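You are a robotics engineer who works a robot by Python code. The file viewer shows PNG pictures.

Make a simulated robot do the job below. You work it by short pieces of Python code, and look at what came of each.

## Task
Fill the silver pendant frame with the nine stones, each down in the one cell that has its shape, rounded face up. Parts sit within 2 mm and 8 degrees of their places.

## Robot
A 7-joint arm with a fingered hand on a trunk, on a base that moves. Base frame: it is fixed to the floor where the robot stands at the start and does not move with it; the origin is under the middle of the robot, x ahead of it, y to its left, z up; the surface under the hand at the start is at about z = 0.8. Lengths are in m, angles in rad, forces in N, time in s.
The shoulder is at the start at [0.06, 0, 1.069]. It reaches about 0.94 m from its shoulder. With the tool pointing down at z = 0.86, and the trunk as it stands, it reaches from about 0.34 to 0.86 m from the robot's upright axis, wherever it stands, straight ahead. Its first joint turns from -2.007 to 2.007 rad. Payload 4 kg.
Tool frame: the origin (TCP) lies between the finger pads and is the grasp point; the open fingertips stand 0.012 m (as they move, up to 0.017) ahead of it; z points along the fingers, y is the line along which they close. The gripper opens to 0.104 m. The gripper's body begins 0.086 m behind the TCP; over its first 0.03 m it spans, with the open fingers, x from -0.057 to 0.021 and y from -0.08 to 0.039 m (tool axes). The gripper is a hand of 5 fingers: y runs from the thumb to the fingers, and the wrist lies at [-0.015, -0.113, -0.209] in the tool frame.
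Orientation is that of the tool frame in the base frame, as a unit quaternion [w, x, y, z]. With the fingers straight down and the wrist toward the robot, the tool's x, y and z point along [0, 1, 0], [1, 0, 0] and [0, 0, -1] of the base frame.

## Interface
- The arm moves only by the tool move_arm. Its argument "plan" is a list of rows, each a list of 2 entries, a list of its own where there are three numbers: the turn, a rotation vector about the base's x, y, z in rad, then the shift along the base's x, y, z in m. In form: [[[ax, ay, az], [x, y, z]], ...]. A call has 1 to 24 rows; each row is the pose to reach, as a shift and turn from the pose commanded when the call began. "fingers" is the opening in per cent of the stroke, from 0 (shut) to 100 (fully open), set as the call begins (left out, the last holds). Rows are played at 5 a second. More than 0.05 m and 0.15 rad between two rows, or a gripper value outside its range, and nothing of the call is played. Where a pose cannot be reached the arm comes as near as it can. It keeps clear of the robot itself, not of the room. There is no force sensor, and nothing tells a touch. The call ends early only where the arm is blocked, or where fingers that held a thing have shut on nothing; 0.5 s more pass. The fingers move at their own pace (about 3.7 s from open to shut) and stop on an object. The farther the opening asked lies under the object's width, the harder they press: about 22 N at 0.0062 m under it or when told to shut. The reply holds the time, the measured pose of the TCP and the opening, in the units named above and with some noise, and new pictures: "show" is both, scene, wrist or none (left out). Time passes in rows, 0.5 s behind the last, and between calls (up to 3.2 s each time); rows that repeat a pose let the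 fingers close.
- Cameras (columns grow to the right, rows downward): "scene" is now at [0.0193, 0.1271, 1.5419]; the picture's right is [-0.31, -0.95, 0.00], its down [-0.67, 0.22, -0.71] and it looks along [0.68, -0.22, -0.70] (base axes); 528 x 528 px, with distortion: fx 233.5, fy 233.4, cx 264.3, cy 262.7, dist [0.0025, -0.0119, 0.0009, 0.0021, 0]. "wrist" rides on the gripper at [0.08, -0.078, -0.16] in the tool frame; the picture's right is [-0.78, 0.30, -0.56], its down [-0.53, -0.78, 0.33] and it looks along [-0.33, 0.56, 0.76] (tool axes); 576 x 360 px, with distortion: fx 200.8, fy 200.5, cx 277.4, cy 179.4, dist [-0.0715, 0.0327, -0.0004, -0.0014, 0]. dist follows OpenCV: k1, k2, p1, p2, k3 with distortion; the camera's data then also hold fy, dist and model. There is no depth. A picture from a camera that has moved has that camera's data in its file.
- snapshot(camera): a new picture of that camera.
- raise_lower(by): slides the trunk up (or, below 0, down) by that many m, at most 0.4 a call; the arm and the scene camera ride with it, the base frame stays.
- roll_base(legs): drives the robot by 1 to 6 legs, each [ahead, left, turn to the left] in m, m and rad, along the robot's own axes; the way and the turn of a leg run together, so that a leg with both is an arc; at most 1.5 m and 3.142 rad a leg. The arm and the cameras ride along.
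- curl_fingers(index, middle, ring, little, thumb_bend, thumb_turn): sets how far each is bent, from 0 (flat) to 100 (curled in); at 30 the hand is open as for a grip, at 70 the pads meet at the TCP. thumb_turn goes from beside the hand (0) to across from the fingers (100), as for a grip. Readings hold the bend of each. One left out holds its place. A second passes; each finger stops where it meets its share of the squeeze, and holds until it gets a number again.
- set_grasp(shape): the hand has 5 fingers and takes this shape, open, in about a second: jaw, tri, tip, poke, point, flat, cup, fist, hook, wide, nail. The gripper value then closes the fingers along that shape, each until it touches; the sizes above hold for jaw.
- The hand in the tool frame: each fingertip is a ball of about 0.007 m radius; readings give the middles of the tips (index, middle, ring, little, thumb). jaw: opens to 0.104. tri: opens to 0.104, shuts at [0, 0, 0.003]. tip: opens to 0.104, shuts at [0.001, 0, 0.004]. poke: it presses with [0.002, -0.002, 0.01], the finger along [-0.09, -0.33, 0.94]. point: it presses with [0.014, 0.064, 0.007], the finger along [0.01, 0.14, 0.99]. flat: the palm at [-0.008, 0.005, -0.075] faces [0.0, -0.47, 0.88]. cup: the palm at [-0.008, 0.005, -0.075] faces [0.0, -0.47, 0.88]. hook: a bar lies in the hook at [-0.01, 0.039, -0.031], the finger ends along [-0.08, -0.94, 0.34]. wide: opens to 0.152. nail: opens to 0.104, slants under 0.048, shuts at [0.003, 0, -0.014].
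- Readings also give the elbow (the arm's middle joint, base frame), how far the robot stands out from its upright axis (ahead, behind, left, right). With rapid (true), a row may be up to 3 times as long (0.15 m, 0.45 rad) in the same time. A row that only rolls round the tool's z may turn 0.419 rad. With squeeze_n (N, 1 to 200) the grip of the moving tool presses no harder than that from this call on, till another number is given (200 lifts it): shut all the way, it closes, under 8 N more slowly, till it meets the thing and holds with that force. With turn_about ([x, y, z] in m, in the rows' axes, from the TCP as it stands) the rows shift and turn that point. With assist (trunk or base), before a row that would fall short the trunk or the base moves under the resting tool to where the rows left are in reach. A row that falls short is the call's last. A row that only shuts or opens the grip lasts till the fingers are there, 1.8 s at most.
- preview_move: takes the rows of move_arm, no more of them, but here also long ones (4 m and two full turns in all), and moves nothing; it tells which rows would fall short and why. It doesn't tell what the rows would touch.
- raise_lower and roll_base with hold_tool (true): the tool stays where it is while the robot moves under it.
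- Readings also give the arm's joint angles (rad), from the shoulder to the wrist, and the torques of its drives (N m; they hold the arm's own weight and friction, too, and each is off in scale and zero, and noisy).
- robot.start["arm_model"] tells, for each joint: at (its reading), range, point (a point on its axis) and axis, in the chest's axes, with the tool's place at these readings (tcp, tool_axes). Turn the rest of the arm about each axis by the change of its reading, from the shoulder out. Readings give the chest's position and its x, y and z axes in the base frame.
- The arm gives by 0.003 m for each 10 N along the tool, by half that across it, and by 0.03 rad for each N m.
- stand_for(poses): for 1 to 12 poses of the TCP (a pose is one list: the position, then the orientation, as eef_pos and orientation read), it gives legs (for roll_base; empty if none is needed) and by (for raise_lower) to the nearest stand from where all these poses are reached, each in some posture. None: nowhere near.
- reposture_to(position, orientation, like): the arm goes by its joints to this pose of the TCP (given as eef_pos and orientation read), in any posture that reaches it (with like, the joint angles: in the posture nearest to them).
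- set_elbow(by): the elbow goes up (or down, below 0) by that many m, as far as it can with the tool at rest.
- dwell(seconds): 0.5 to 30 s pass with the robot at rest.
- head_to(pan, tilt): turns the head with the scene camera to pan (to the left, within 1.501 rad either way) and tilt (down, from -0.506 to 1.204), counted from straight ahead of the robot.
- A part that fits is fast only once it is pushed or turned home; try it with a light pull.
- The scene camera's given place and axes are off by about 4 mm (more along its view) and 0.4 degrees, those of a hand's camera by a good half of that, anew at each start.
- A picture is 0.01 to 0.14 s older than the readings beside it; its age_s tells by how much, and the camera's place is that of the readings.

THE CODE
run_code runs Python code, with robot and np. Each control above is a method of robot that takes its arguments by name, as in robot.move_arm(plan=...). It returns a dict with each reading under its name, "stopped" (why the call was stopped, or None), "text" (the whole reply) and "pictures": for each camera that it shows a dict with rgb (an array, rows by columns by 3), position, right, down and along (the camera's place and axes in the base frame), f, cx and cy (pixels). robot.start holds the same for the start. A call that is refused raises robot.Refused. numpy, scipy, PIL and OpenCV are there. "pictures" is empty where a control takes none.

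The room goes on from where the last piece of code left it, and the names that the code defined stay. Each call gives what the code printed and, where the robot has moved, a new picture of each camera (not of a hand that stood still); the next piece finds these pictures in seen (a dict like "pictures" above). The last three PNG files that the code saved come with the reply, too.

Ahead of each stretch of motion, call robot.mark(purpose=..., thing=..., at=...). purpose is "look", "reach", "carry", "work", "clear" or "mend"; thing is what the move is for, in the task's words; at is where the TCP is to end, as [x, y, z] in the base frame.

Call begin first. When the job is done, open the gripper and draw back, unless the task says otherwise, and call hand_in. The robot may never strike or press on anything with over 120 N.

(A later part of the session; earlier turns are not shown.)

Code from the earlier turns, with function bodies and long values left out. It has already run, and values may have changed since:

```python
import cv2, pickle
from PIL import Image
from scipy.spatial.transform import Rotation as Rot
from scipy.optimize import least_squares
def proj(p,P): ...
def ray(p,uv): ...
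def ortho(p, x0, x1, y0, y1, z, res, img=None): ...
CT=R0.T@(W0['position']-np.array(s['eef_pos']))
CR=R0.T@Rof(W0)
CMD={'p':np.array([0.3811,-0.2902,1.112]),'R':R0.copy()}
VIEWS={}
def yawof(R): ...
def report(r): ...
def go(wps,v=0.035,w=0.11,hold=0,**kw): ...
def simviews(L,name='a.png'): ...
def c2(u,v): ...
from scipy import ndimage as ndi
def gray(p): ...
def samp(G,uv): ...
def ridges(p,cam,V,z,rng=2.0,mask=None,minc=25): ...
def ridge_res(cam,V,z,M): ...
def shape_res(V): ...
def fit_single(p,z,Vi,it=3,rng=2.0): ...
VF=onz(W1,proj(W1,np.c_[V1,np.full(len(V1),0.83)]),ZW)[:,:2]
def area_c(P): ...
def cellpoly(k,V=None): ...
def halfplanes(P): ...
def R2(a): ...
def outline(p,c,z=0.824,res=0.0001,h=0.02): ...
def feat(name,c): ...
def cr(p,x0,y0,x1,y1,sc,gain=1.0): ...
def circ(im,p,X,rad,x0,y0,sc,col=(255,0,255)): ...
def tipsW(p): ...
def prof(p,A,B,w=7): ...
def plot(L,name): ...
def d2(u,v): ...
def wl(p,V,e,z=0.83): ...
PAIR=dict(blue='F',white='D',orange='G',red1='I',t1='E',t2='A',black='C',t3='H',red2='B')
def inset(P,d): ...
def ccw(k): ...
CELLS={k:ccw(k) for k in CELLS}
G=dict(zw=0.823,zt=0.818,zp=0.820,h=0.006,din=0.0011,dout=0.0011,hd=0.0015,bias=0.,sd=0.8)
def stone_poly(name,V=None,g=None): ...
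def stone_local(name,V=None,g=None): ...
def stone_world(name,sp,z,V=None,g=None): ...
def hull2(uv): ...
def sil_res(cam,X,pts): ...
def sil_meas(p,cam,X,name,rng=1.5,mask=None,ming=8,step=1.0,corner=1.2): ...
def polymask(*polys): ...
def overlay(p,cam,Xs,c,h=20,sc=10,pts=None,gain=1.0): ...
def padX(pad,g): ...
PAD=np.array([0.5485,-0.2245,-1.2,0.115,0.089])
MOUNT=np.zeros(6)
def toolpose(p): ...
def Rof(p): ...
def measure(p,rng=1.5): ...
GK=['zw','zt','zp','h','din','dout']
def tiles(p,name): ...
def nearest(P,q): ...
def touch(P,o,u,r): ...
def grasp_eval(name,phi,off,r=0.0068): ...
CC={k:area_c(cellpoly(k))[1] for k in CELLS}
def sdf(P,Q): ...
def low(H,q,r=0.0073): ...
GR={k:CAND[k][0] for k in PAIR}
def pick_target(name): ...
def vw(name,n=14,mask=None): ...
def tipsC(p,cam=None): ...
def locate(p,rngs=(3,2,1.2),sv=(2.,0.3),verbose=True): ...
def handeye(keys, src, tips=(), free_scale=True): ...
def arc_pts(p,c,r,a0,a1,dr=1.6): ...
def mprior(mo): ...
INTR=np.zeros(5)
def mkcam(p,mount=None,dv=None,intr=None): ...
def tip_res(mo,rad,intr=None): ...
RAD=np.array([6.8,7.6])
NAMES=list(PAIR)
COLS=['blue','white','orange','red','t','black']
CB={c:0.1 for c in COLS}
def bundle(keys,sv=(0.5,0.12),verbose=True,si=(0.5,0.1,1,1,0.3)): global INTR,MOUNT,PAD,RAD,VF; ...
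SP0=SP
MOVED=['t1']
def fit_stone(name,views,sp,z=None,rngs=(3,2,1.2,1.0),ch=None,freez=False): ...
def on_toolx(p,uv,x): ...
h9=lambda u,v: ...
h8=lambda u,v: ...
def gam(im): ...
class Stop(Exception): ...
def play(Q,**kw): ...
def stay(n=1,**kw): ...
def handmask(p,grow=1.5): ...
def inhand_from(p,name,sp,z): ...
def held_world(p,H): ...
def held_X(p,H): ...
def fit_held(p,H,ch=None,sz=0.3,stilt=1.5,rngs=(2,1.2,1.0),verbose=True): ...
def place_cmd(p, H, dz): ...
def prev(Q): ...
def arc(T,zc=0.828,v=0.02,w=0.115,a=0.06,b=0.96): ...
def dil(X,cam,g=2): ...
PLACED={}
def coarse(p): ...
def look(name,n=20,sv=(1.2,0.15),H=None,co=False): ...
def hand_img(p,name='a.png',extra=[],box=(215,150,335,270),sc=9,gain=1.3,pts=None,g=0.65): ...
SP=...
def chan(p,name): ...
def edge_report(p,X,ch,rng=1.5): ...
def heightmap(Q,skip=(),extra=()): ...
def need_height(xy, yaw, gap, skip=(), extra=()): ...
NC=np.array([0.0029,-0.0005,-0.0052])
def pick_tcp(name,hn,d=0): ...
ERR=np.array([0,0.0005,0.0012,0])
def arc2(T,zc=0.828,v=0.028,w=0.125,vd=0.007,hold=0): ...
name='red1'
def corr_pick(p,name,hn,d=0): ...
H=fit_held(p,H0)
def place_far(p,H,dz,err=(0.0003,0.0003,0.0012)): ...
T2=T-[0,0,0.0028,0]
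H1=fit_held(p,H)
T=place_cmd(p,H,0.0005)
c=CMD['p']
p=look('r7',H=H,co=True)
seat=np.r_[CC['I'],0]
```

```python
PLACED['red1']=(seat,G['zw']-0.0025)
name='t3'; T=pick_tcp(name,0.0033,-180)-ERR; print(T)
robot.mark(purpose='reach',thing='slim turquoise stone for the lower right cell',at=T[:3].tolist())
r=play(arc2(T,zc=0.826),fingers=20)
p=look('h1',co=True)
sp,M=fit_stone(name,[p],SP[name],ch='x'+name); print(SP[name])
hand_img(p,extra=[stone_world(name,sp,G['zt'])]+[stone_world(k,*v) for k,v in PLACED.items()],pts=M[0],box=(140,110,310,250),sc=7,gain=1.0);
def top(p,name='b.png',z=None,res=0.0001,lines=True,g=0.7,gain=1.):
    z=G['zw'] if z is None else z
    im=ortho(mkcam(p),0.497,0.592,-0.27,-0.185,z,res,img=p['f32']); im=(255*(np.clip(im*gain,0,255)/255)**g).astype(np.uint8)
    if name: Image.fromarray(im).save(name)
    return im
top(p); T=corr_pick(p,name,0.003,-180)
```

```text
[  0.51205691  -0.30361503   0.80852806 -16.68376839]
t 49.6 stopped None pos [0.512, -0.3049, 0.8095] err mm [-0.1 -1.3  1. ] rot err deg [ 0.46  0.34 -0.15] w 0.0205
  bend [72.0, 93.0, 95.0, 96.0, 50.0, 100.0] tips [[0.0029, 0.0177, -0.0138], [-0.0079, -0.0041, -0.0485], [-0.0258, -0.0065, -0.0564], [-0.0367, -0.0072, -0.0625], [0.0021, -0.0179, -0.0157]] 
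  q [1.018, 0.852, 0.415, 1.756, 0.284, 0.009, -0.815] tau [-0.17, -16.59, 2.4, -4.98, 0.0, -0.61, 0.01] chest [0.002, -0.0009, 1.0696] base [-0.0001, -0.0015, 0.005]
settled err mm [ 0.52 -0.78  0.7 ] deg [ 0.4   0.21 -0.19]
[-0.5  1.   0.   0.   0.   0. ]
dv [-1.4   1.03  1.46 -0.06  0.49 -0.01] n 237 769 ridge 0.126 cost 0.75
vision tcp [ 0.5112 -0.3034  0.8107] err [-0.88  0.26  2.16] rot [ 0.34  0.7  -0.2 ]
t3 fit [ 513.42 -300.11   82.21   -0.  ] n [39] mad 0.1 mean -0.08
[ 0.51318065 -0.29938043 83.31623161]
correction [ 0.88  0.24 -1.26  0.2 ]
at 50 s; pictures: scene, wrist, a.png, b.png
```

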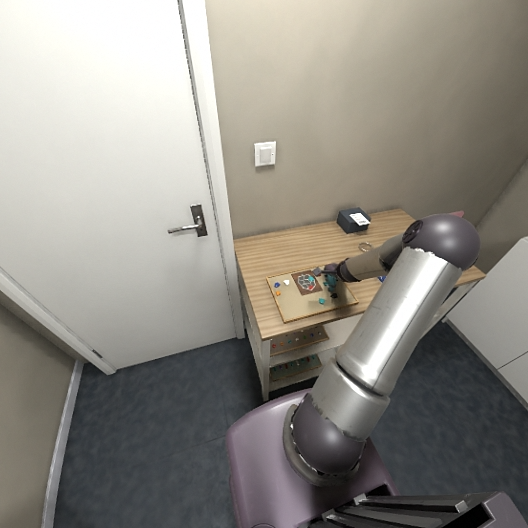

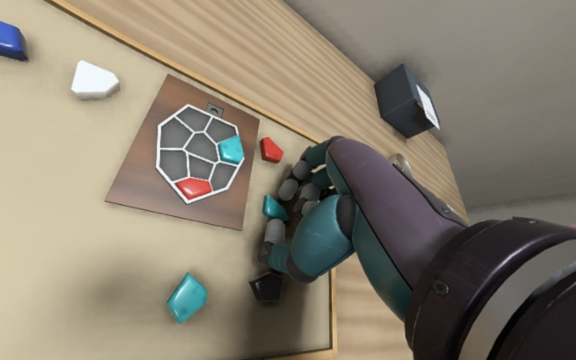

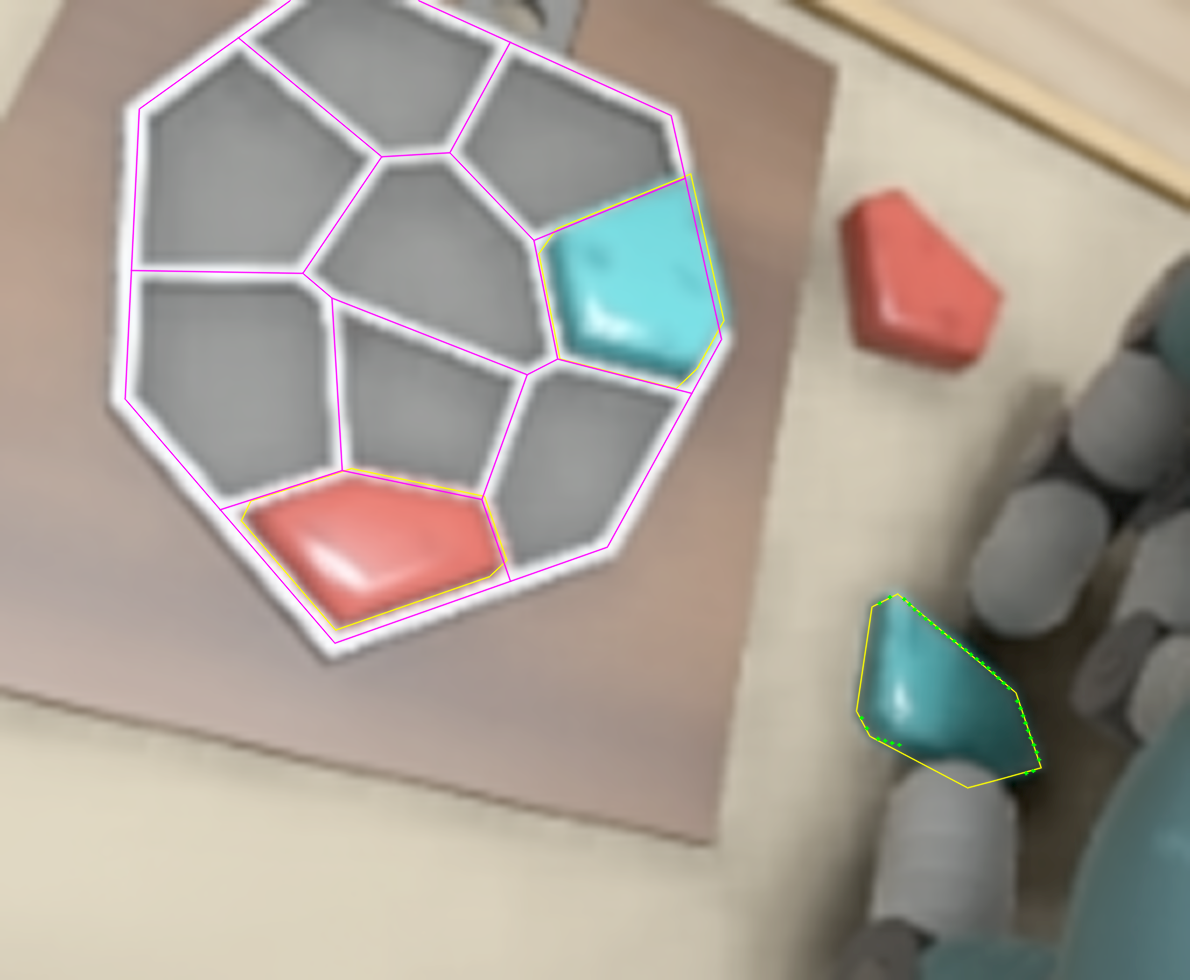

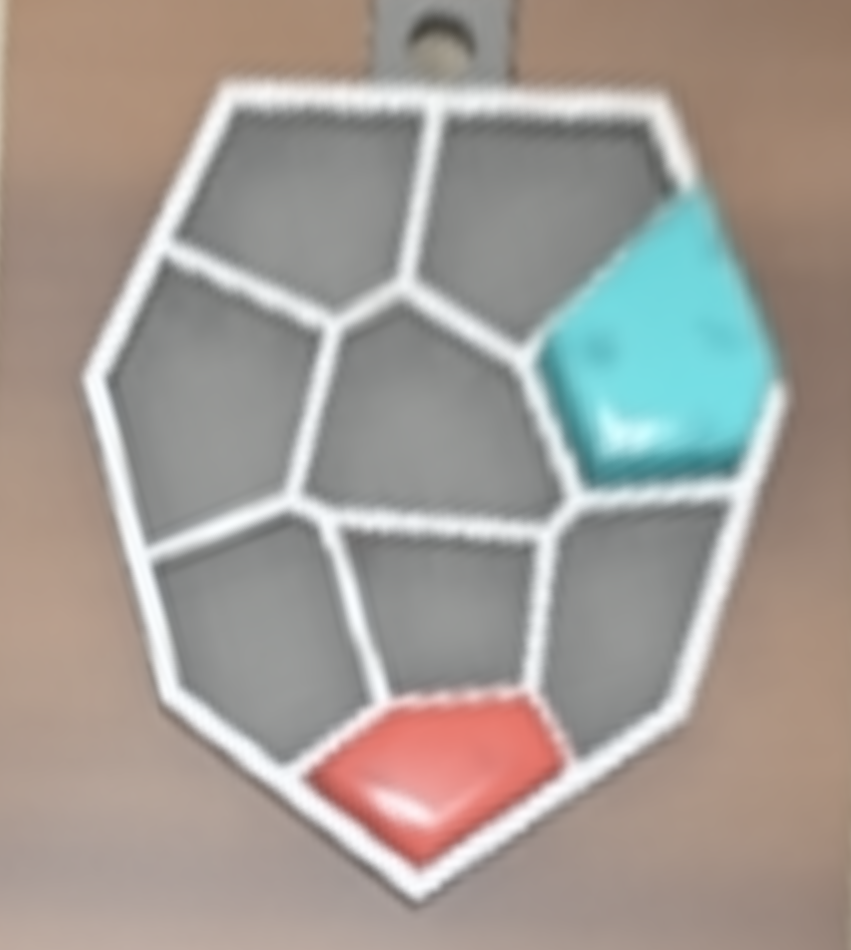

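```python
def rebundle(keys,n=2,**kw):
    global SP
    for it in range(n):
        for k in keys:
            SPs=SP; SP=SP0; measure(VIEWS[k],1.2); SP=SPs
        bundle(keys,sv=(0.8,0.12),verbose=it==n-1,**kw)
    for k in PAIR:
        if k not in MOVED: SP[k]=SP0[k].copy()
KEYS=['w0','w1','w2','w3','w4','w5','w9','w13','w17','r4','h1']
rebundle(KEYS); tiles(VIEWS['h1'],'a.png')
```

```text
w0 dv [ 0.52  0.51 -0.03  0.06 -0.04  0.03] read-cam [0. 0. 0.] ridge 343 0.07 pad 48 0.16 {'blue': 0.1, 'white': 0.27, 'orange': 0.2, 'red1': 0.18, 't1': 0.36, 't2': 0.33, 'black': 0.28, 't3': 0.12, 'red2': 0.08}
w1 dv [-0.39 -1.78 -1.29  0.03 -0.27 -0.1 ] read-cam [-0.2 -0.1  0.5] ridge 346 0.06 pad 131 0.22 {'blue': 0.07, 'white': 0.15, 'orange': 0.15, 't1': 0.1, 't2': 0.08, 'black': 0.17, 't3': 0.23, 'red2': 0.14}
w2 dv [ 0.84  0.24 -0.35 -0.03 -0.03 -0.02] read-cam [ 2.1 -0.3  1. ] ridge 329 0.05 pad 73 0.16 {'blue': 0.09, 'white': 0.2, 'orange': 0.1, 'red1': 0.06, 't1': 0.18, 't2': 0.16, 'black': 0.19, 'red2': 0.04}
w3 dv [-0.51  1.14  0.17 -0.05 -0.02  0.05] read-cam [1.4 0.4 0.1] ridge 330 0.06 pad 64 0.12 {'blue': 0.07, 'white': 0.28, 'orange': 0.14, 'red1': 0.05, 'red2': 0.07}
w4 dv [-0.92  0.12 -0.31 -0.05  0.01  0.05] read-cam [-0.  -1.   0.4] ridge 304 0.05 pad 68 0.12 {'blue': 0.09, 'white': 0.19, 'orange': 0.16, 'red1': 0.08, 'red2': 0.15}
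w5 dv [ 0.41 -0.07  0.22 -0.11 -0.09 -0.12] read-cam [-0.5 -2.1  0.3] ridge 144 0.07 pad 38 0.11 {'blue': 0.1, 'white': 0.2, 'orange': 0.23, 'red1': 0.29, 'red2': 0.13}
w9 dv [ 0.39  0.16  0.33 -0.11 -0.   -0.01] read-cam [ 0.5 -1.   0.5] ridge 132 0.07 pad 39 0.05 {'blue': 0.09, 'white': 0.24, 'orange': 0.15, 'red1': 0.26, 'red2': 0.08}
w13 dv [ 1.68 -0.2   0.7   0.08 -0.07  0.08] read-cam [2.  0.1 1. ] ridge 150 0.05 pad 62 0.16 {'orange': 0.13, 't2': 0.09, 'black': 0.15, 't3': 0.1, 'red2': 0.1}
w17 dv [ 0.22  0.15  0.15  0.07 -0.07  0.08] read-cam [0.9 0.9 0.9] ridge 127 0.05 pad 61 0.14 {'orange': 0.12, 't2': 0.09, 'black': 0.22, 't3': 0.11, 'red2': 0.25}
r4 dv [ 0.89  1.03  0.58  0.01 -0.04  0.04] read-cam [1.1 1.2 1.5] ridge 52 0.05 pad 51 0.13 {'blue': 0.14, 'white': 0.22, 'orange': 0.09, 't2': 0.14, 'black': 0.06, 't3': 0.16}
h1 dv [-1.32  0.65  0.54  0.05  0.2   0.06] read-cam [-0.6 -0.5  0.3] ridge 238 0.07 pad 149 0.2 {'blue': 0.21, 'white': 0.2, 't2': 0.19, 'black': 0.14, 't3': 0.35, 'red2': 0.14}
mount [-1.86  3.79  8.49  0.96  0.21  0.58] [0.47 0.38 0.65 0.1  0.08 0.14] intr [-0.63 -0.04 -2.6   0.79  0.51] [0.19 0.08 0.42 0.24 0.09] rad [6.76 8.01] cb [-0.12 -0.09 -0.09 -0.09  0.02 -0.32]
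{'zw': 0.81677, 'zt': 0.81105, 'zp': 0.81254, 'h': 0.00669, 'din': 0.00106, 'dout': 0.00158, 'hd': 0.0015, 'bias': 0.10965, 'sd': 0.8} [0.6  0.61 0.62 0.08 0.03 0.05 0.07]
pad [ 0.5502 -0.2286 -1.9744  0.1157  0.0906] cost 702.3249322847736
{'blue': [0.5727, -0.1085, -87.4371], 'white': [0.5714, -0.1502, -74.3312], 'orange': [0.531, -0.0967, 91.3561], 'red1': [0.4362, -0.1078, 63.0719], 't1': [0.4677, -0.1879, -151.5134], 't2': [0.4443, -0.2401, 65.5423], 'black': [0.4517, -0.2984, -77.2946], 't3': [0.5132, -0.2998, 83.2335], 'red2': [0.5723, -0.2903, 106.0099]}
tips [0.71, 0.03, 0.05, 0.4, 0.06, -0.02, 0.19, -0.26, -0.54]
at 50 s; pictures: a.png
```

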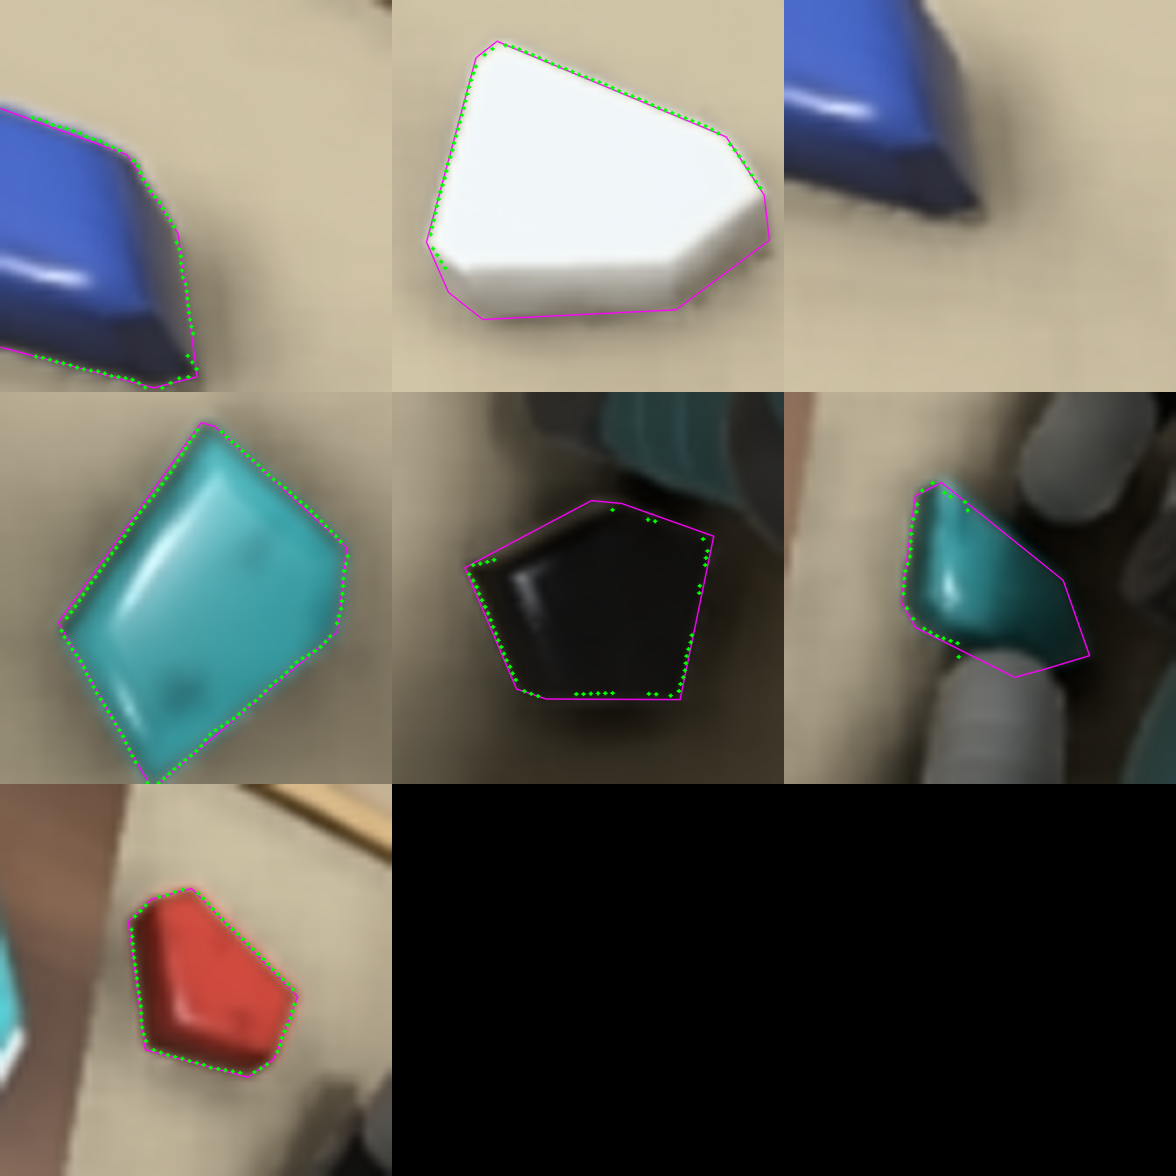

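```python
def ca(p,x0,y0,x1,y1):
    c=p['f32'][y0:y1,x0:x1].astype(float); g=c[...,1]; gy_,gx_=np.gradient(g); out=[]
    for k in(0,2):
        A=np.c_[gx_.ravel(),gy_.ravel(),g.ravel(),np.ones(g.size)]; x=np.linalg.lstsq(A,c[...,k].ravel(),rcond=None)[0]; out.append((-x[:2]/x[2]).round(3))
    return out
print(ca(VIEWS['w13'],500,100,574,190),ca(VIEWS['r1'],515,175,574,210),ca(VIEWS['h1'],165,125,205,170),ca(VIEWS['w13'],60,5,170,45))
INTR=np.r_[INTR,0,0,0]
def mkcam(p,mount=None,dv=None,intr=None):
    mount=MOUNT if mount is None else mount; dv=p.get('dv',np.zeros(6)) if dv is None else dv; k=INTR if intr is None else intr
    if 'tp' not in p: p['tp']=toolpose(p)
    t,Rt=p['tp']; c=dict(f=p['f']*(1+k[0]/100),fy=p['fy']*(1+(k[0]+k[1])/100),cx=p['cx']+k[2],cy=p['cy']+k[3],dist=p['dist']+np.array([k[4]/100,k[5]/100,k[6]/1000,k[7]/1000,0]))
    Rt=Rot.from_rotvec(np.radians(dv[3:])).as_matrix()@Rt; t=t+dv[:3]*1e-3
    c['position']=t+Rt@(CT+mount[:3]*1e-3); M=Rt@Rot.from_rotvec(np.radians(mount[3:])).as_matrix()@CR
    c['right'],c['down'],c['along']=M.T; c['M']=M; c['t']=t; c['Rt']=Rt; return c
def bundle(keys,sv=(0.5,0.12),verbose=True,si=(0.5,0.1,1,1,0.6,0.5,0.7,0.7)):
    global VF,PAD,MOUNT,INTR,RAD
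    names=NAMES
    x0=np.r_[VF.ravel()*1e3,PAD*[1e3,1e3,1,1e3,1e3],MOUNT,[G[k]*1e3 for k in GK],G['bias'],np.ravel([SP0[k]*[1e3,1e3,1] for k in names]),INTR,RAD,[CB[c] for c in COLS],G['hd']*1e3,np.ravel([VIEWS[k].get('dv',np.zeros(6)) for k in keys])]
    NG=108
    def un(x):
        V=x[:46].reshape(-1,2)*1e-3; pad=x[46:51]*[1e-3,1e-3,1,1e-3,1e-3]; mo=x[51:57]; g=dict(G); g.update(zip(GK,x[57:63]*1e-3)); g['bias']=x[63]; g['hd']=x[107]*1e-3
        sp={k:x[64+3*i:67+3*i]*[1e-3,1e-3,1] for i,k in enumerate(names)}; dv=x[NG:].reshape(-1,6); return V,pad,mo,g,sp,dv,x[91:99],x[99:101],dict(zip(COLS,x[101:107]))
    own=[]
    def f(x,rep=False):
        V,pad,mo,g,sp,dv,intr,rad,cb=un(x); XS={k:stone_world(k,sp[k],g['zt'],V,g) for k in names}; XP=padX(pad,g); r=[]
        for k,d in zip(keys,dv):
            p=VIEWS[k]; cam=mkcam(p,mo,d,intr); w=p.get('w',1)
            a=ridge_res(cam,V,g['zw'],p['mr']); b=sil_res(cam,XP,p['mp'])-g['bias']; c={n:sil_res(cam,XS[n],m)-cb[n.rstrip('123')] for n,m in p['ms'].items() if len(m)}
            e=np.concatenate([w*a/0.2,w*b/0.4]+[w*v/(0.9 if n in('white','black') else 0.5) for n,v in c.items()])
            r.append(np.r_[np.sign(e)*np.sqrt(np.log1p(e*e)),d[:3]/sv[0],d[3:]/sv[1]])
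            if rep: print(k,'dv',d.round(2),'ridge',len(a),np.median(np.abs(a)).round(2) if len(a) else 0,'pad',len(b),np.median(abs(b)).round(2) if len(b) else 0,{n:float(np.median(abs(v)).round(2)) for n,v in c.items()})
        if not own: own.extend(np.concatenate([np.full(len(e),i) for i,e in enumerate(r)]))
        return np.r_[np.concatenate(r),shape_res(V),mprior(mo),np.concatenate(tip_res(mo,rad,intr))/2.,(rad-[6.8,7.6])/0.5,intr/np.array(si),g['bias']/0.2,x[101:107]/0.25,(x[107]-1.5)/0.5,(x-x0)[:NG]*0.01]
    def jac(x):
        f0=f(x); J=np.zeros((len(f0),len(x))); o=np.array(own)
        for i in range(NG): y=x.copy(); y[i]+=1e-3; J[:,i]=(f(y)-f0)/1e-3
        for j in range(6):
            y=x.copy(); y[NG+j::6]+=1e-4; d=(f(y)-f0)/1e-4; J[np.arange(len(o)),NG+6*o+j]=d[:len(o)]
        return J
    r=least_squares(f,x0,jac,max_nfev=14)
    VF,PAD,MOUNT,g,sp,dv,INTR,RAD,cb=un(r.x); G.update(g); SP0.update(sp); CB.update(cb)
    for k,d in zip(keys,dv): VIEWS[k]['dv']=d
    CC.update({k:area_c(cellpoly(k))[1] for k in CELLS})
    if verbose:
        f(r.x,True); sd=np.sqrt(np.diag(np.linalg.inv(r.jac.T@r.jac)))
        print('mount',MOUNT.round(2),sd[51:57].round(2),'intr',INTR.round(2),sd[91:99].round(2),'rad',RAD.round(2),'cb',r.x[101:107].round(2)); print({k:round(float(v),5) for k,v in G.items()},sd[57:64].round(2)); print('pad',PAD.round(4),'cost',r.cost); print({k:v.round(4).tolist() for k,v in SP0.items()})
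for k in('w5','w9'):
    if 'red1' in VIEWS[k]['stones']: VIEWS[k]['stones'].remove('red1')
for k in('black','t3'): VIEWS['h1']['stones'].remove(k)
rebundle(KEYS,3)
def resplot(k):
    p=VIEWS[k]; cam=mkcam(p); im=cv2.resize(p['rgb'][:,:360],None,fx=2,fy=2)
    for X,m in [(padX(PAD,G),p['mp'])]+[(stone_world(n,SP0[n],G['zt']),m) for n,m in p['ms'].items()]:
        if not len(m): continue
        Hh=hull2(proj(cam,X)); n,o=halfplanes(Hh); D=m@n.T-o; i=D.argmax(1); e=n[i]*D.max(1)[:,None]
        for a,b in list(zip(m,e))[::2]: cv2.line(im,tuple((a*2).astype(int).tolist()),tuple((a*2+b*40).astype(int).tolist()),(255,0,255),1)
    return im
Image.fromarray(np.vstack([np.hstack([resplot(k) for k in ks]) for ks in(('w1','h1'),('w13','w3'))])).save('a.png')
```

```text
[array([-0.048,  0.054]), array([ 0.037, -0.059])] [array([-0.121,  0.071]), array([ 0.041, -0.042])] [array([-0.002,  0.001]), array([0.   , 0.001])] [array([0.077, 0.066]), array([-0.011, -0.079])]
w0 dv [ 0.57  0.29  0.22  0.04 -0.06  0.01] ridge 343 0.06 pad 48 0.15 {'blue': 0.11, 'white': 0.29, 'orange': 0.18, 'red1': 0.17, 't1': 0.39, 't2': 0.36, 'black': 0.26, 't3': 0.1, 'red2': 0.08}
w1 dv [-0.37 -1.62 -1.17  0.03 -0.26 -0.11] ridge 346 0.06 pad 130 0.24 {'blue': 0.07, 'white': 0.14, 'orange': 0.09, 't1': 0.1, 't2': 0.07, 'black': 0.22, 't3': 0.18, 'red2': 0.16}
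w2 dv [ 0.88  0.22 -0.41 -0.   -0.02 -0.02] ridge 329 0.04 pad 73 0.16 {'blue': 0.08, 'white': 0.26, 'orange': 0.08, 'red1': 0.07, 't1': 0.17, 't2': 0.19, 'black': 0.19, 'red2': 0.03}
w3 dv [-0.51  1.02  0.11 -0.06 -0.01  0.05] ridge 330 0.05 pad 64 0.11 {'blue': 0.08, 'white': 0.26, 'orange': 0.16, 'red1': 0.05, 'red2': 0.08}
w4 dv [-0.93  0.03 -0.38 -0.05  0.01  0.05] ridge 304 0.05 pad 68 0.1 {'blue': 0.1, 'white': 0.22, 'orange': 0.17, 'red1': 0.08, 'red2': 0.12}
w5 dv [ 0.28 -0.31  0.22 -0.09 -0.03 -0.07] ridge 144 0.08 pad 38 0.09 {'blue': 0.11, 'white': 0.17, 'orange': 0.23, 'red2': 0.06}
w9 dv [ 0.21  0.09  0.26 -0.09 -0.05  0.01] ridge 132 0.07 pad 39 0.06 {'blue': 0.11, 'white': 0.19, 'orange': 0.13, 'red2': 0.05}
w13 dv [ 1.5  -0.25  0.6   0.04 -0.07  0.05] ridge 151 0.05 pad 63 0.11 {'orange': 0.15, 't2': 0.11, 'black': 0.14, 't3': 0.1, 'red2': 0.1}
w17 dv [ 0.04  0.08  0.06  0.01 -0.06  0.06] ridge 127 0.05 pad 61 0.12 {'orange': 0.15, 't2': 0.11, 'black': 0.16, 't3': 0.12, 'red2': 0.26}
r4 dv [0.74 1.08 0.56 0.   0.02 0.03] ridge 53 0.04 pad 51 0.15 {'blue': 0.14, 'white': 0.26, 'orange': 0.1, 't2': 0.17, 'black': 0.07, 't3': 0.21}
h1 dv [-1.21  0.71  0.52  0.03  0.18  0.05] ridge 239 0.05 pad 160 0.21 {'blue': 0.18, 'white': 0.16, 't2': 0.2, 'red2': 0.17}
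mount [-2.25  3.84  8.51  0.83  0.16  0.48] [0.52 0.45 0.8  0.11 0.1  0.16] intr [-0.78 -0.   -2.09  0.35  0.81 -0.17 -0.51  0.47] [0.24 0.08 0.48 0.35 0.15 0.06 0.35 0.47] rad [6.8  7.86] cb [-0.11 -0.09 -0.08 -0.08  0.05 -0.27]
{'zw': 0.81664, 'zt': 0.81088, 'zp': 0.81244, 'h': 0.00677, 'din': 0.00108, 'dout': 0.0016, 'hd': 0.00118, 'bias': 0.05161, 'sd': 0.8} [0.73 0.73 0.74 0.1  0.04 0.06 0.07]
pad [ 0.5501 -0.2286 -1.9257  0.1158  0.0907] cost 526.7387167271337
{'blue': [0.5724, -0.1085, -87.4367], 'white': [0.5712, -0.1502, -74.2242], 'orange': [0.5307, -0.0968, 91.4227], 'red1': [0.436, -0.1081, 63.1334], 't1': [0.4676, -0.1881, -151.5225], 't2': [0.4444, -0.2403, 65.5351], 'black': [0.4518, -0.2985, -77.4558], 't3': [0.5132, -0.2998, 83.2586], 'red2': [0.5723, -0.2903, 106.0035]}
at 50 s; pictures: a.png
```

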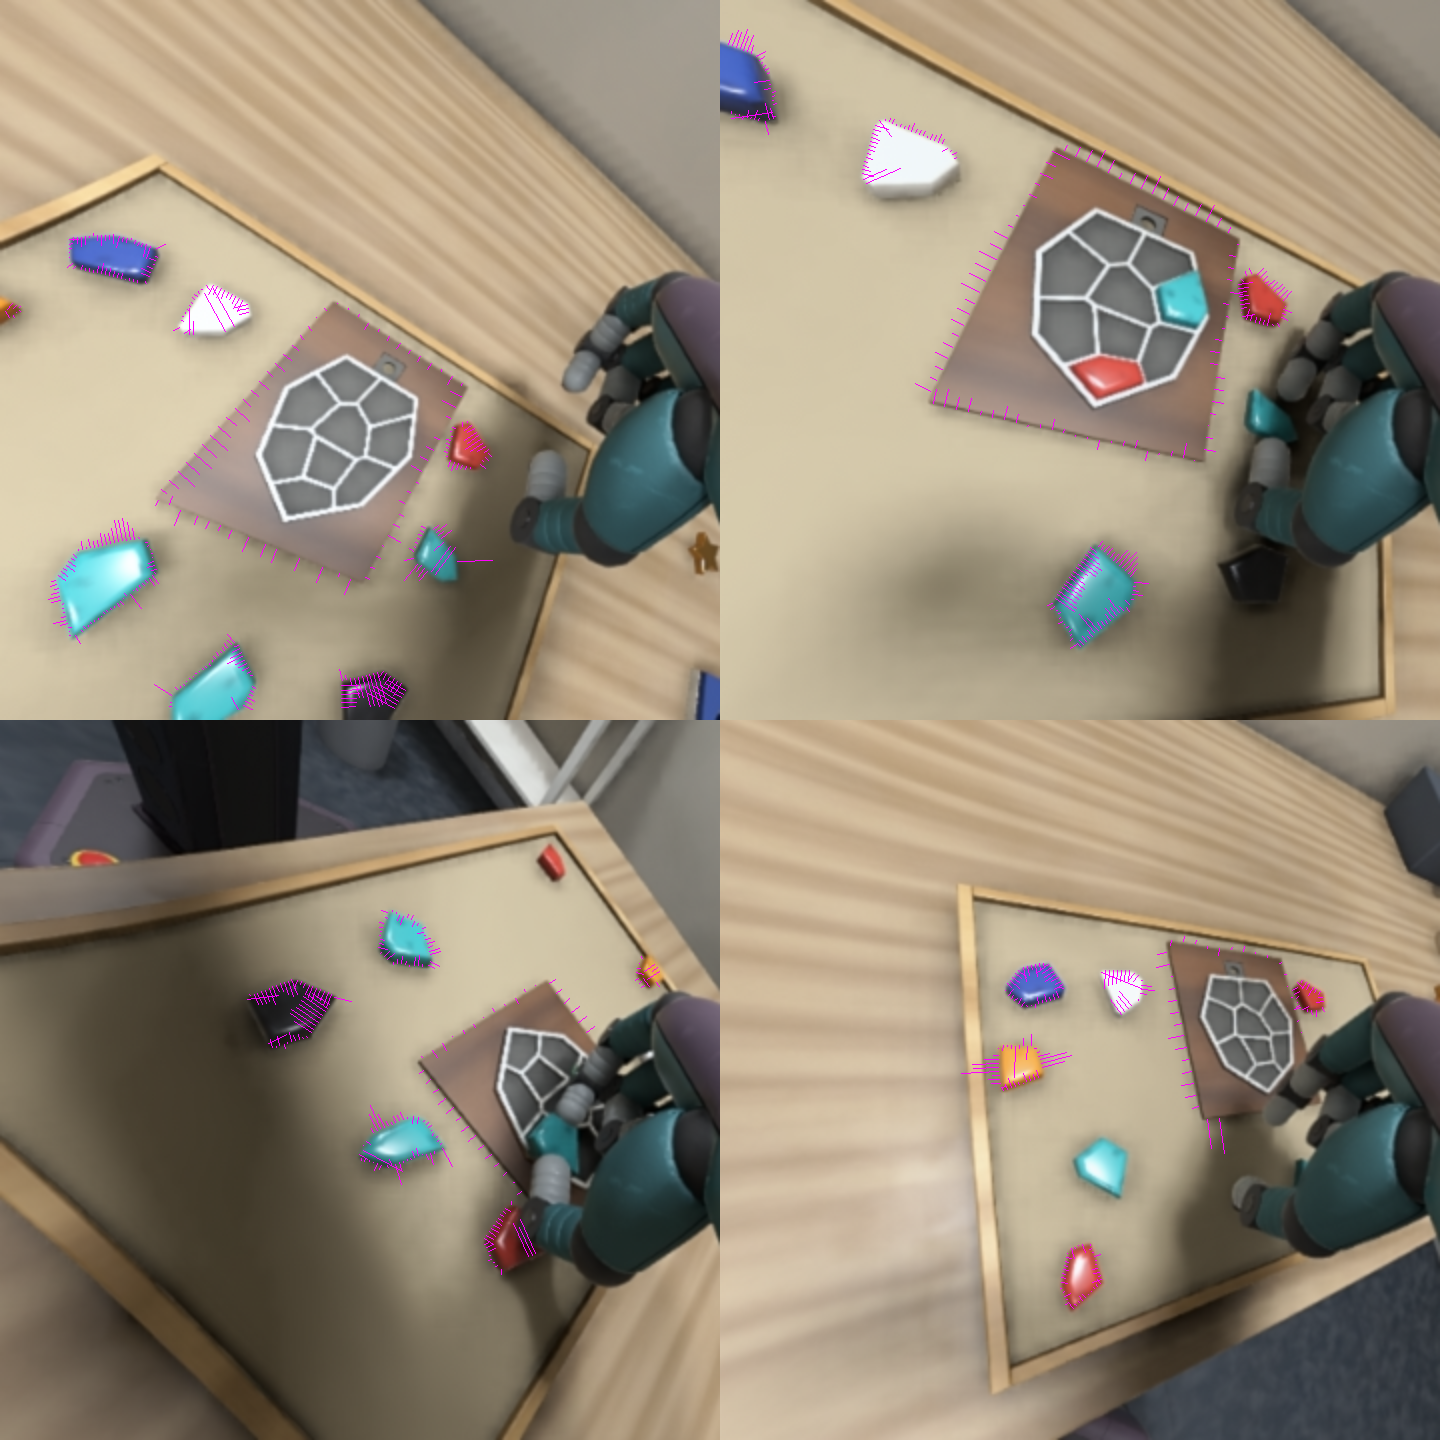

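```python
for k,z in(('w10',G['zt']),('w11',G['zt']),('w15',G['zw']),('w16',G['zw'])):
    locate(VIEWS[k],sv=(1.2,0.15),verbose=False); print(k,round((z-mkcam(VIEWS[k])['t'][2])*1e3,2))
p=VIEWS['h1']; MOVED.append(name)
SP[name],M=fit_stone(name,[p],SP[name],ch='x'+name); T=corr_pick(p,name,0.0028,-180)
r=go([T],hold=4,fingers=0,squeeze_n=5)
p=look('h2')
sp,M=fit_stone(name,[p],SP[name],ch='x'+name)
H0=inhand_from(p,name,sp,G['zt']); print(H0['t'])
edge_report(p,held_X(p,H0),'xt')
hand_img(p,extra=[stone_world(name,sp,G['zt'])],pts=M[0],box=(250,183,305,243),sc=16,gain=2);
```

```text
w10 6.02
w11 5.5
w15 5.29
w16 5.56
t3 fit [ 513.4 -300.2   82.2   -0. ] n [38] mad 0.11 mean -0.1
correction [ 0.84 -0.22 -1.27 -0.98]
t 51.2 stopped None pos [0.5131, -0.3034, 0.8094] err mm [0.2 0.4 2.1] rot err deg [ 0.46  0.34 -0.16] w 0.0083
  bend [74.0, 98.0, 100.0, 100.0, 50.0, 100.0] tips [[0.0028, 0.0097, -0.0139], [-0.0083, -0.0031, -0.0538], [-0.024, -0.006, -0.0621], [-0.0357, -0.0073, -0.0671], [0.0033, -0.0139, -0.0144]] 
  q [1.002, 0.85, 0.4, 1.758, 0.297, 0.0, -0.803] tau [0.52, -16.09, 1.61, -3.9, 0.04, -0.38, 0.04] chest [0.0018, -0.0007, 1.0696] base [-0.0001, -0.0015, 0.005]
settled err mm [0.48 0.47 0.73] deg [ 0.36  0.22 -0.18]
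dv [-1.64 -0.04  0.99  0.05  0.23  0.04] n 237 786 ridge 0.069 cost 0.53
vision tcp [ 0.5117 -0.3034  0.809 ] err [-1.16  0.43  1.72] rot [ 0.41  0.45 -0.14]
t3 fit [ 510.67 -302.09   77.89   -0.  ] n [24] mad 0.25 mean -0.05
[ 0.00093493 -0.00143248 -0.00187969]
xt n169: k=12 off=0.09 ang=0.2 sd=0.47 | n47: k=20 off=0.23 ang=1.5 sd=0.39 | n16: k=6 off=-0.18 ang=8.5 sd=0.01
at 51 s; pictures: scene, wrist, a.png
```

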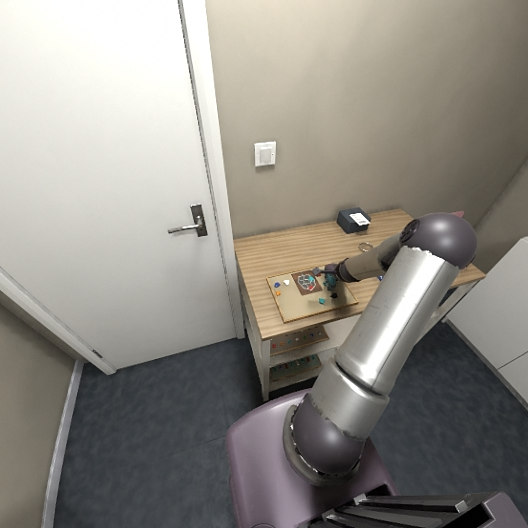

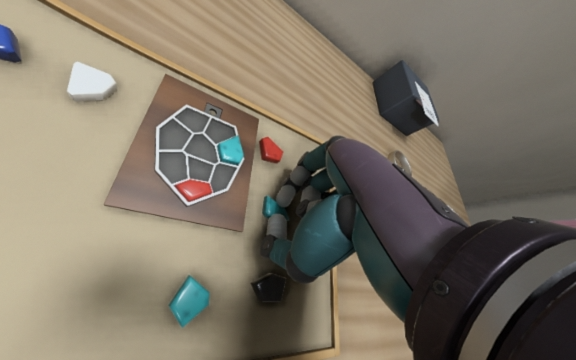

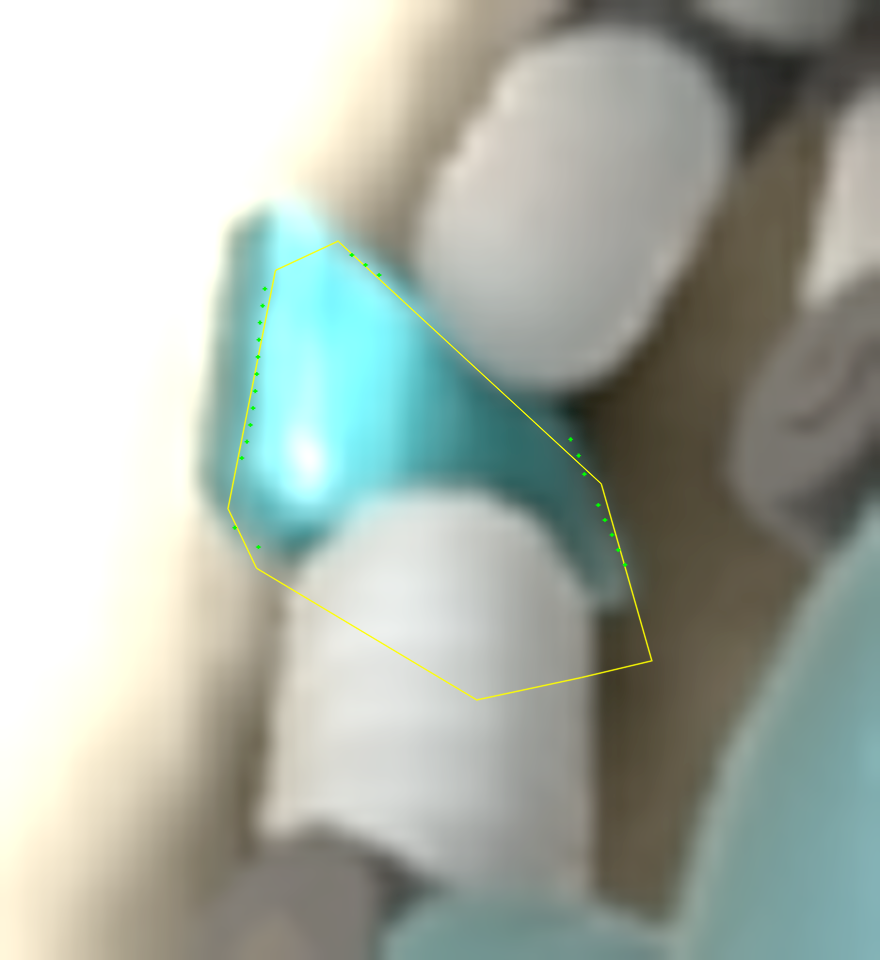

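```python
NC[2]=-0.0055
_sil_meas=sil_meas
def sil_meas(p,cam,X,name,rng=1.5,mask=None,ming=8,step=1.0,corner=1.2):
    if name!='rgb': return _sil_meas(p,cam,X,name,rng,mask,ming,step,corner)
    if 'rgbs' not in p: p['rgbs']=[ndi.spline_filter(p['f32'][...,k].astype(float),order=3) for k in range(3)]
    H_=hull2(proj(cam,X)); n,_=halfplanes(H_); out=[]; o=np.arange(-rng-1.2,rng+1.21,0.1)
    for i in range(len(H_)):
        A=H_[i];B=H_[(i+1)%len(H_)]; L=np.linalg.norm(B-A)
        if L<2*corner+0.5: continue
        d=(B-A)/L; uv=A+np.linspace(corner,L-corner,max(1,int((L-2*corner)/step)+1))[:,None]*d
        g=np.sqrt(sum((ndi.gaussian_filter1d(np.mean([samp(Gc,uv[:,None]+o[None,:,None]*n[i]+k*d) for k in(-.6,0,.6)],0),3,axis=1,order=1)*10)**2 for Gc in p['rgbs']))
        for a in range(len(uv)):
            if mask is not None and mask[int(round(uv[a,1])),int(round(uv[a,0]))]: continue
            J=[j for j in range(12,len(o)-12) if g[a,j]>=g[a,j-1] and g[a,j]>g[a,j+1] and g[a,j]>ming]
            if not J: continue
            j=max(J,key=lambda j:g[a,j]**0.5*np.exp(-(o[j]/rng)**2))
            out.append(uv[a]+n[i]*(o[j]+.05*(g[a,j-1]-g[a,j+1])/(g[a,j-1]-2*g[a,j]+g[a,j+1])))
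    return np.array(out).reshape(-1,2)
p['mask']=handmask(p,0.8)
sp,M=fit_stone(name,[p],SP[name],ch='rgb',rngs=(1.5,1.2,1.0))
H0=inhand_from(p,name,sp,G['zt']); print(H0['t'])
edge_report(p,held_X(p,H0),'xt'); edge_report(p,held_X(p,H0),'rgb')
hand_img(p,extra=[stone_world(name,sp,G['zt'])],pts=M[0],box=(250,183,305,243),sc=16,gain=1.3);
```

```text
t3 fit [ 513.23 -299.73   84.26    0.  ] n [41] mad 0.12 mean 0.13
[ 0.00396302  0.0002791  -0.00188297]
xt n53: k=20 off=-0.46 ang=-3.8 sd=0.29 | n21: k=10 off=-0.12 ang=3.4 sd=0.02
rgb n-71: k=5 off=0.40 ang=-19.5 sd=0.21 | n-115: k=11 off=0.03 ang=2.2 sd=0.67 | n174: k=14 off=0.01 ang=-2.0 sd=0.12 | n53: k=20 off=-0.23 ang=-2.1 sd=0.37 | n21: k=10 off=0.09 ang=2.0 sd=0.07
at 51 s; pictures: a.png
```

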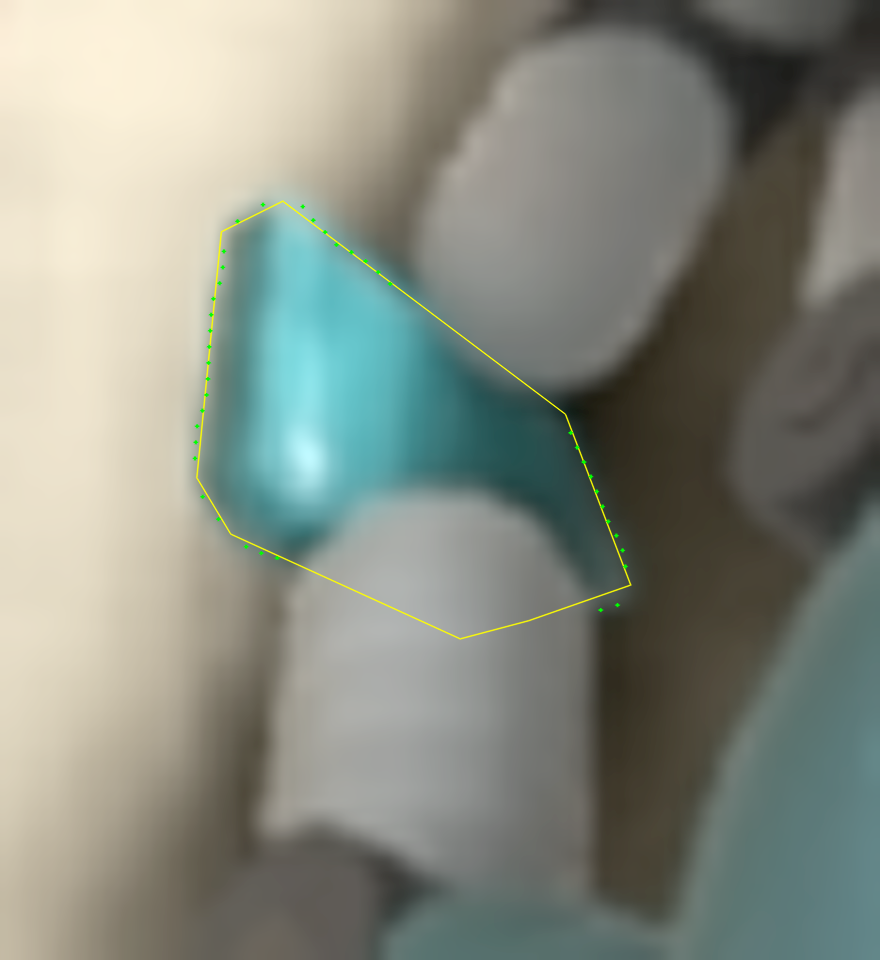

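```python
def finger_xy(p):
    cam=mkcam(p); tp=np.array(p['read']['fingertips']); out=[]
    for i,z,arcs in((0,-0.0136,[(150,200),(265,345)]),(4,-0.0149,[(10,170)])):
        x=tp[i,:2].copy(); rad=RAD[int(i==4)]*1e-3
        for dr in(2.,1.3):
            X=lambda x:cam['t']+cam['Rt']@np.r_[x,z]; c=proj(cam,X(x)); rp=rad*cam['f']/np.linalg.norm(X(x)-cam['position'])*1.02
            pts=np.vstack([arc_pts(p,c,rp,a,b,dr) for a,b in arcs]); d=ray(cam,pts)
            x=least_squares(lambda x:(np.linalg.norm(np.cross(d,X(x*1e-3)-cam['position']),axis=1)-rad)*1e3/0.3,x*1e3,loss='soft_l1').x*1e-3
        out.append(x)
    return np.array(out)
def nail_gaps(p,H,F=None,hw=0.003):
    F=finger_xy(p) if F is None else F; P=stone_poly(H['name']); P=(np.c_[P,np.full(len(P),0.003)]@H['R'].T+H['t'])[:,:2]
    E=np.vstack([np.linspace(a,b,150) for a,b in zip(P,np.roll(P,-1,0))])
    return np.array([F[0,1]-E[abs(E[:,0]-F[0,0])<hw,1].max(),E[abs(E[:,0]-F[1,0])<hw,1].min()-F[1,1]])*1e3
for k,nme,sp_ in(('w11','t1',[0.4776,-0.1248,-150.5]),('r2','red1',[0.4335,-0.1108,58.5]),('h2','t3',sp)):
    q=VIEWS[k]; locate(q,sv=(1.2,.15),verbose=False)
    for ch in('rgb','x'+nme):
        if k=='h2' and ch!='rgb': continue
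        s_,_=fit_stone(nme,[q],np.array(sp_),ch=ch,rngs=(1.5,1.2,1.0)); h=inhand_from(q,nme,s_,G['zt'])
        print('  ',k,ch,(finger_xy(q)*1e3).round(2).tolist(),nail_gaps(q,h).round(2),nail_gaps(q,h,hw=0.0005).round(2),'yaw vs plan',round((yawof(mkcam(q)['Rt'])-s_[2]-GR[nme]['phi']+90)%180-90,1))
```

```text
t1 fit [ 478.4  -124.31 -149.      0.  ] n [45] mad 0.1 mean 0.01
   w11 rgb [[3.45, 14.42], [3.69, -16.18]] [4.32 6.96] [4.38 7.01] yaw vs plan -1.7
t1 fit [ 477.76 -124.07 -150.89   -0.  ] n [44] mad 0.11 mean -0.14
   w11 xt1 [[3.45, 14.42], [3.69, -16.18]] [5.   6.36] [5.02 6.4 ] yaw vs plan 0.2
red1 fit [ 433.95 -110.75   58.19   -0.  ] n [30] mad 0.08 mean -0.05
   r2 rgb [[2.76, 11.79], [2.95, -13.82]] [5.15 6.15] [5.22 6.19] yaw vs plan -2.7
red1 fit [ 434.28 -110.79   55.83   -0.  ] n [29] mad 0.07 mean -0.01
   r2 xred1 [[2.76, 11.79], [2.95, -13.82]] [5.18 6.18] [5.21 6.24] yaw vs plan -0.4
t3 fit [ 513.23 -299.73   84.26    0.  ] n [41] mad 0.12 mean 0.13
   h2 rgb [[3.62, 10.14], [2.9, -13.13]] [3.4 5.7] [3.64 5.94] yaw vs plan -2.1
at 51 s; pictures: none, as the robot has not moved
```

```python
c=CMD['p']
robot.mark(purpose='carry',thing='slim turquoise stone for the lower right cell',at=[CC['H'][0],CC['H'][1],0.813])
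r=go([(c[0],c[1],c[2]+0.006,CMD['yaw'])],v=0.003)
p=look('h3'); p['mask']=handmask(p,0.8); H=fit_held(p,H0,ch='rgb',rngs=(1.5,1.2,1.0)); print((finger_xy(p)*1e3).round(2),nail_gaps(p,H))
Hf=fit_held(p,H0,ch='rgb',rngs=(1.5,1.2,1.0),stilt=10)
hand_img(p,extra=[held_X(p,H0)],box=(250,183,305,243),sc=16);
Image.fromarray(np.hstack([gam(cr(VIEWS[k],255,185,297,230,14,1.3)) for k in('h1','h2','h3')])).save('b.png')
```

```text
t 52.2 stopped None pos [0.5134, -0.3041, 0.8139] err mm [ 0.5 -0.3  0.6] rot err deg [ 0.39  0.43 -0.16] w 0.0079
  bend [74.0, 100.0, 100.0, 100.0, 50.0, 100.0] tips [[0.0024, 0.0095, -0.0127], [-0.0079, -0.0026, -0.0574], [-0.0254, -0.0068, -0.0648], [-0.037, -0.0058, -0.0686], [0.0029, -0.0126, -0.0151]] 
  q [0.998, 0.836, 0.396, 1.761, 0.298, 0.009, -0.798] tau [0.34, -17.4, 2.21, -4.87, 0.13, -0.44, 0.09] chest [0.0019, -0.0008, 1.0695] base [-0.0001, -0.0015, 0.005]
settled err mm [-0.43  1.85  0.42] deg [ 0.39  0.28 -0.08]
dv [-0.8  -1.15  0.21 -0.01  0.27 -0.05] n 255 795 ridge 0.066 cost 0.48
vision tcp [ 0.5117 -0.3031  0.8139] err [-1.23  0.7   0.64] rot [ 0.38  0.55 -0.13]
in-hand change (tool axes) [ 0.84 -0.87 -0.04 -0.21 -3.76 -2.42] n 38 mad 0.22
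[[  3.71   9.93]
 [  2.99 -13.15]] [4.22262544 4.82514106]
in-hand change (tool axes) [  0.99  -0.96  -0.03   3.88 -11.35   2.73] n 38 mad 0.17
at 52 s; pictures: scene, wrist, a.png, b.png
```

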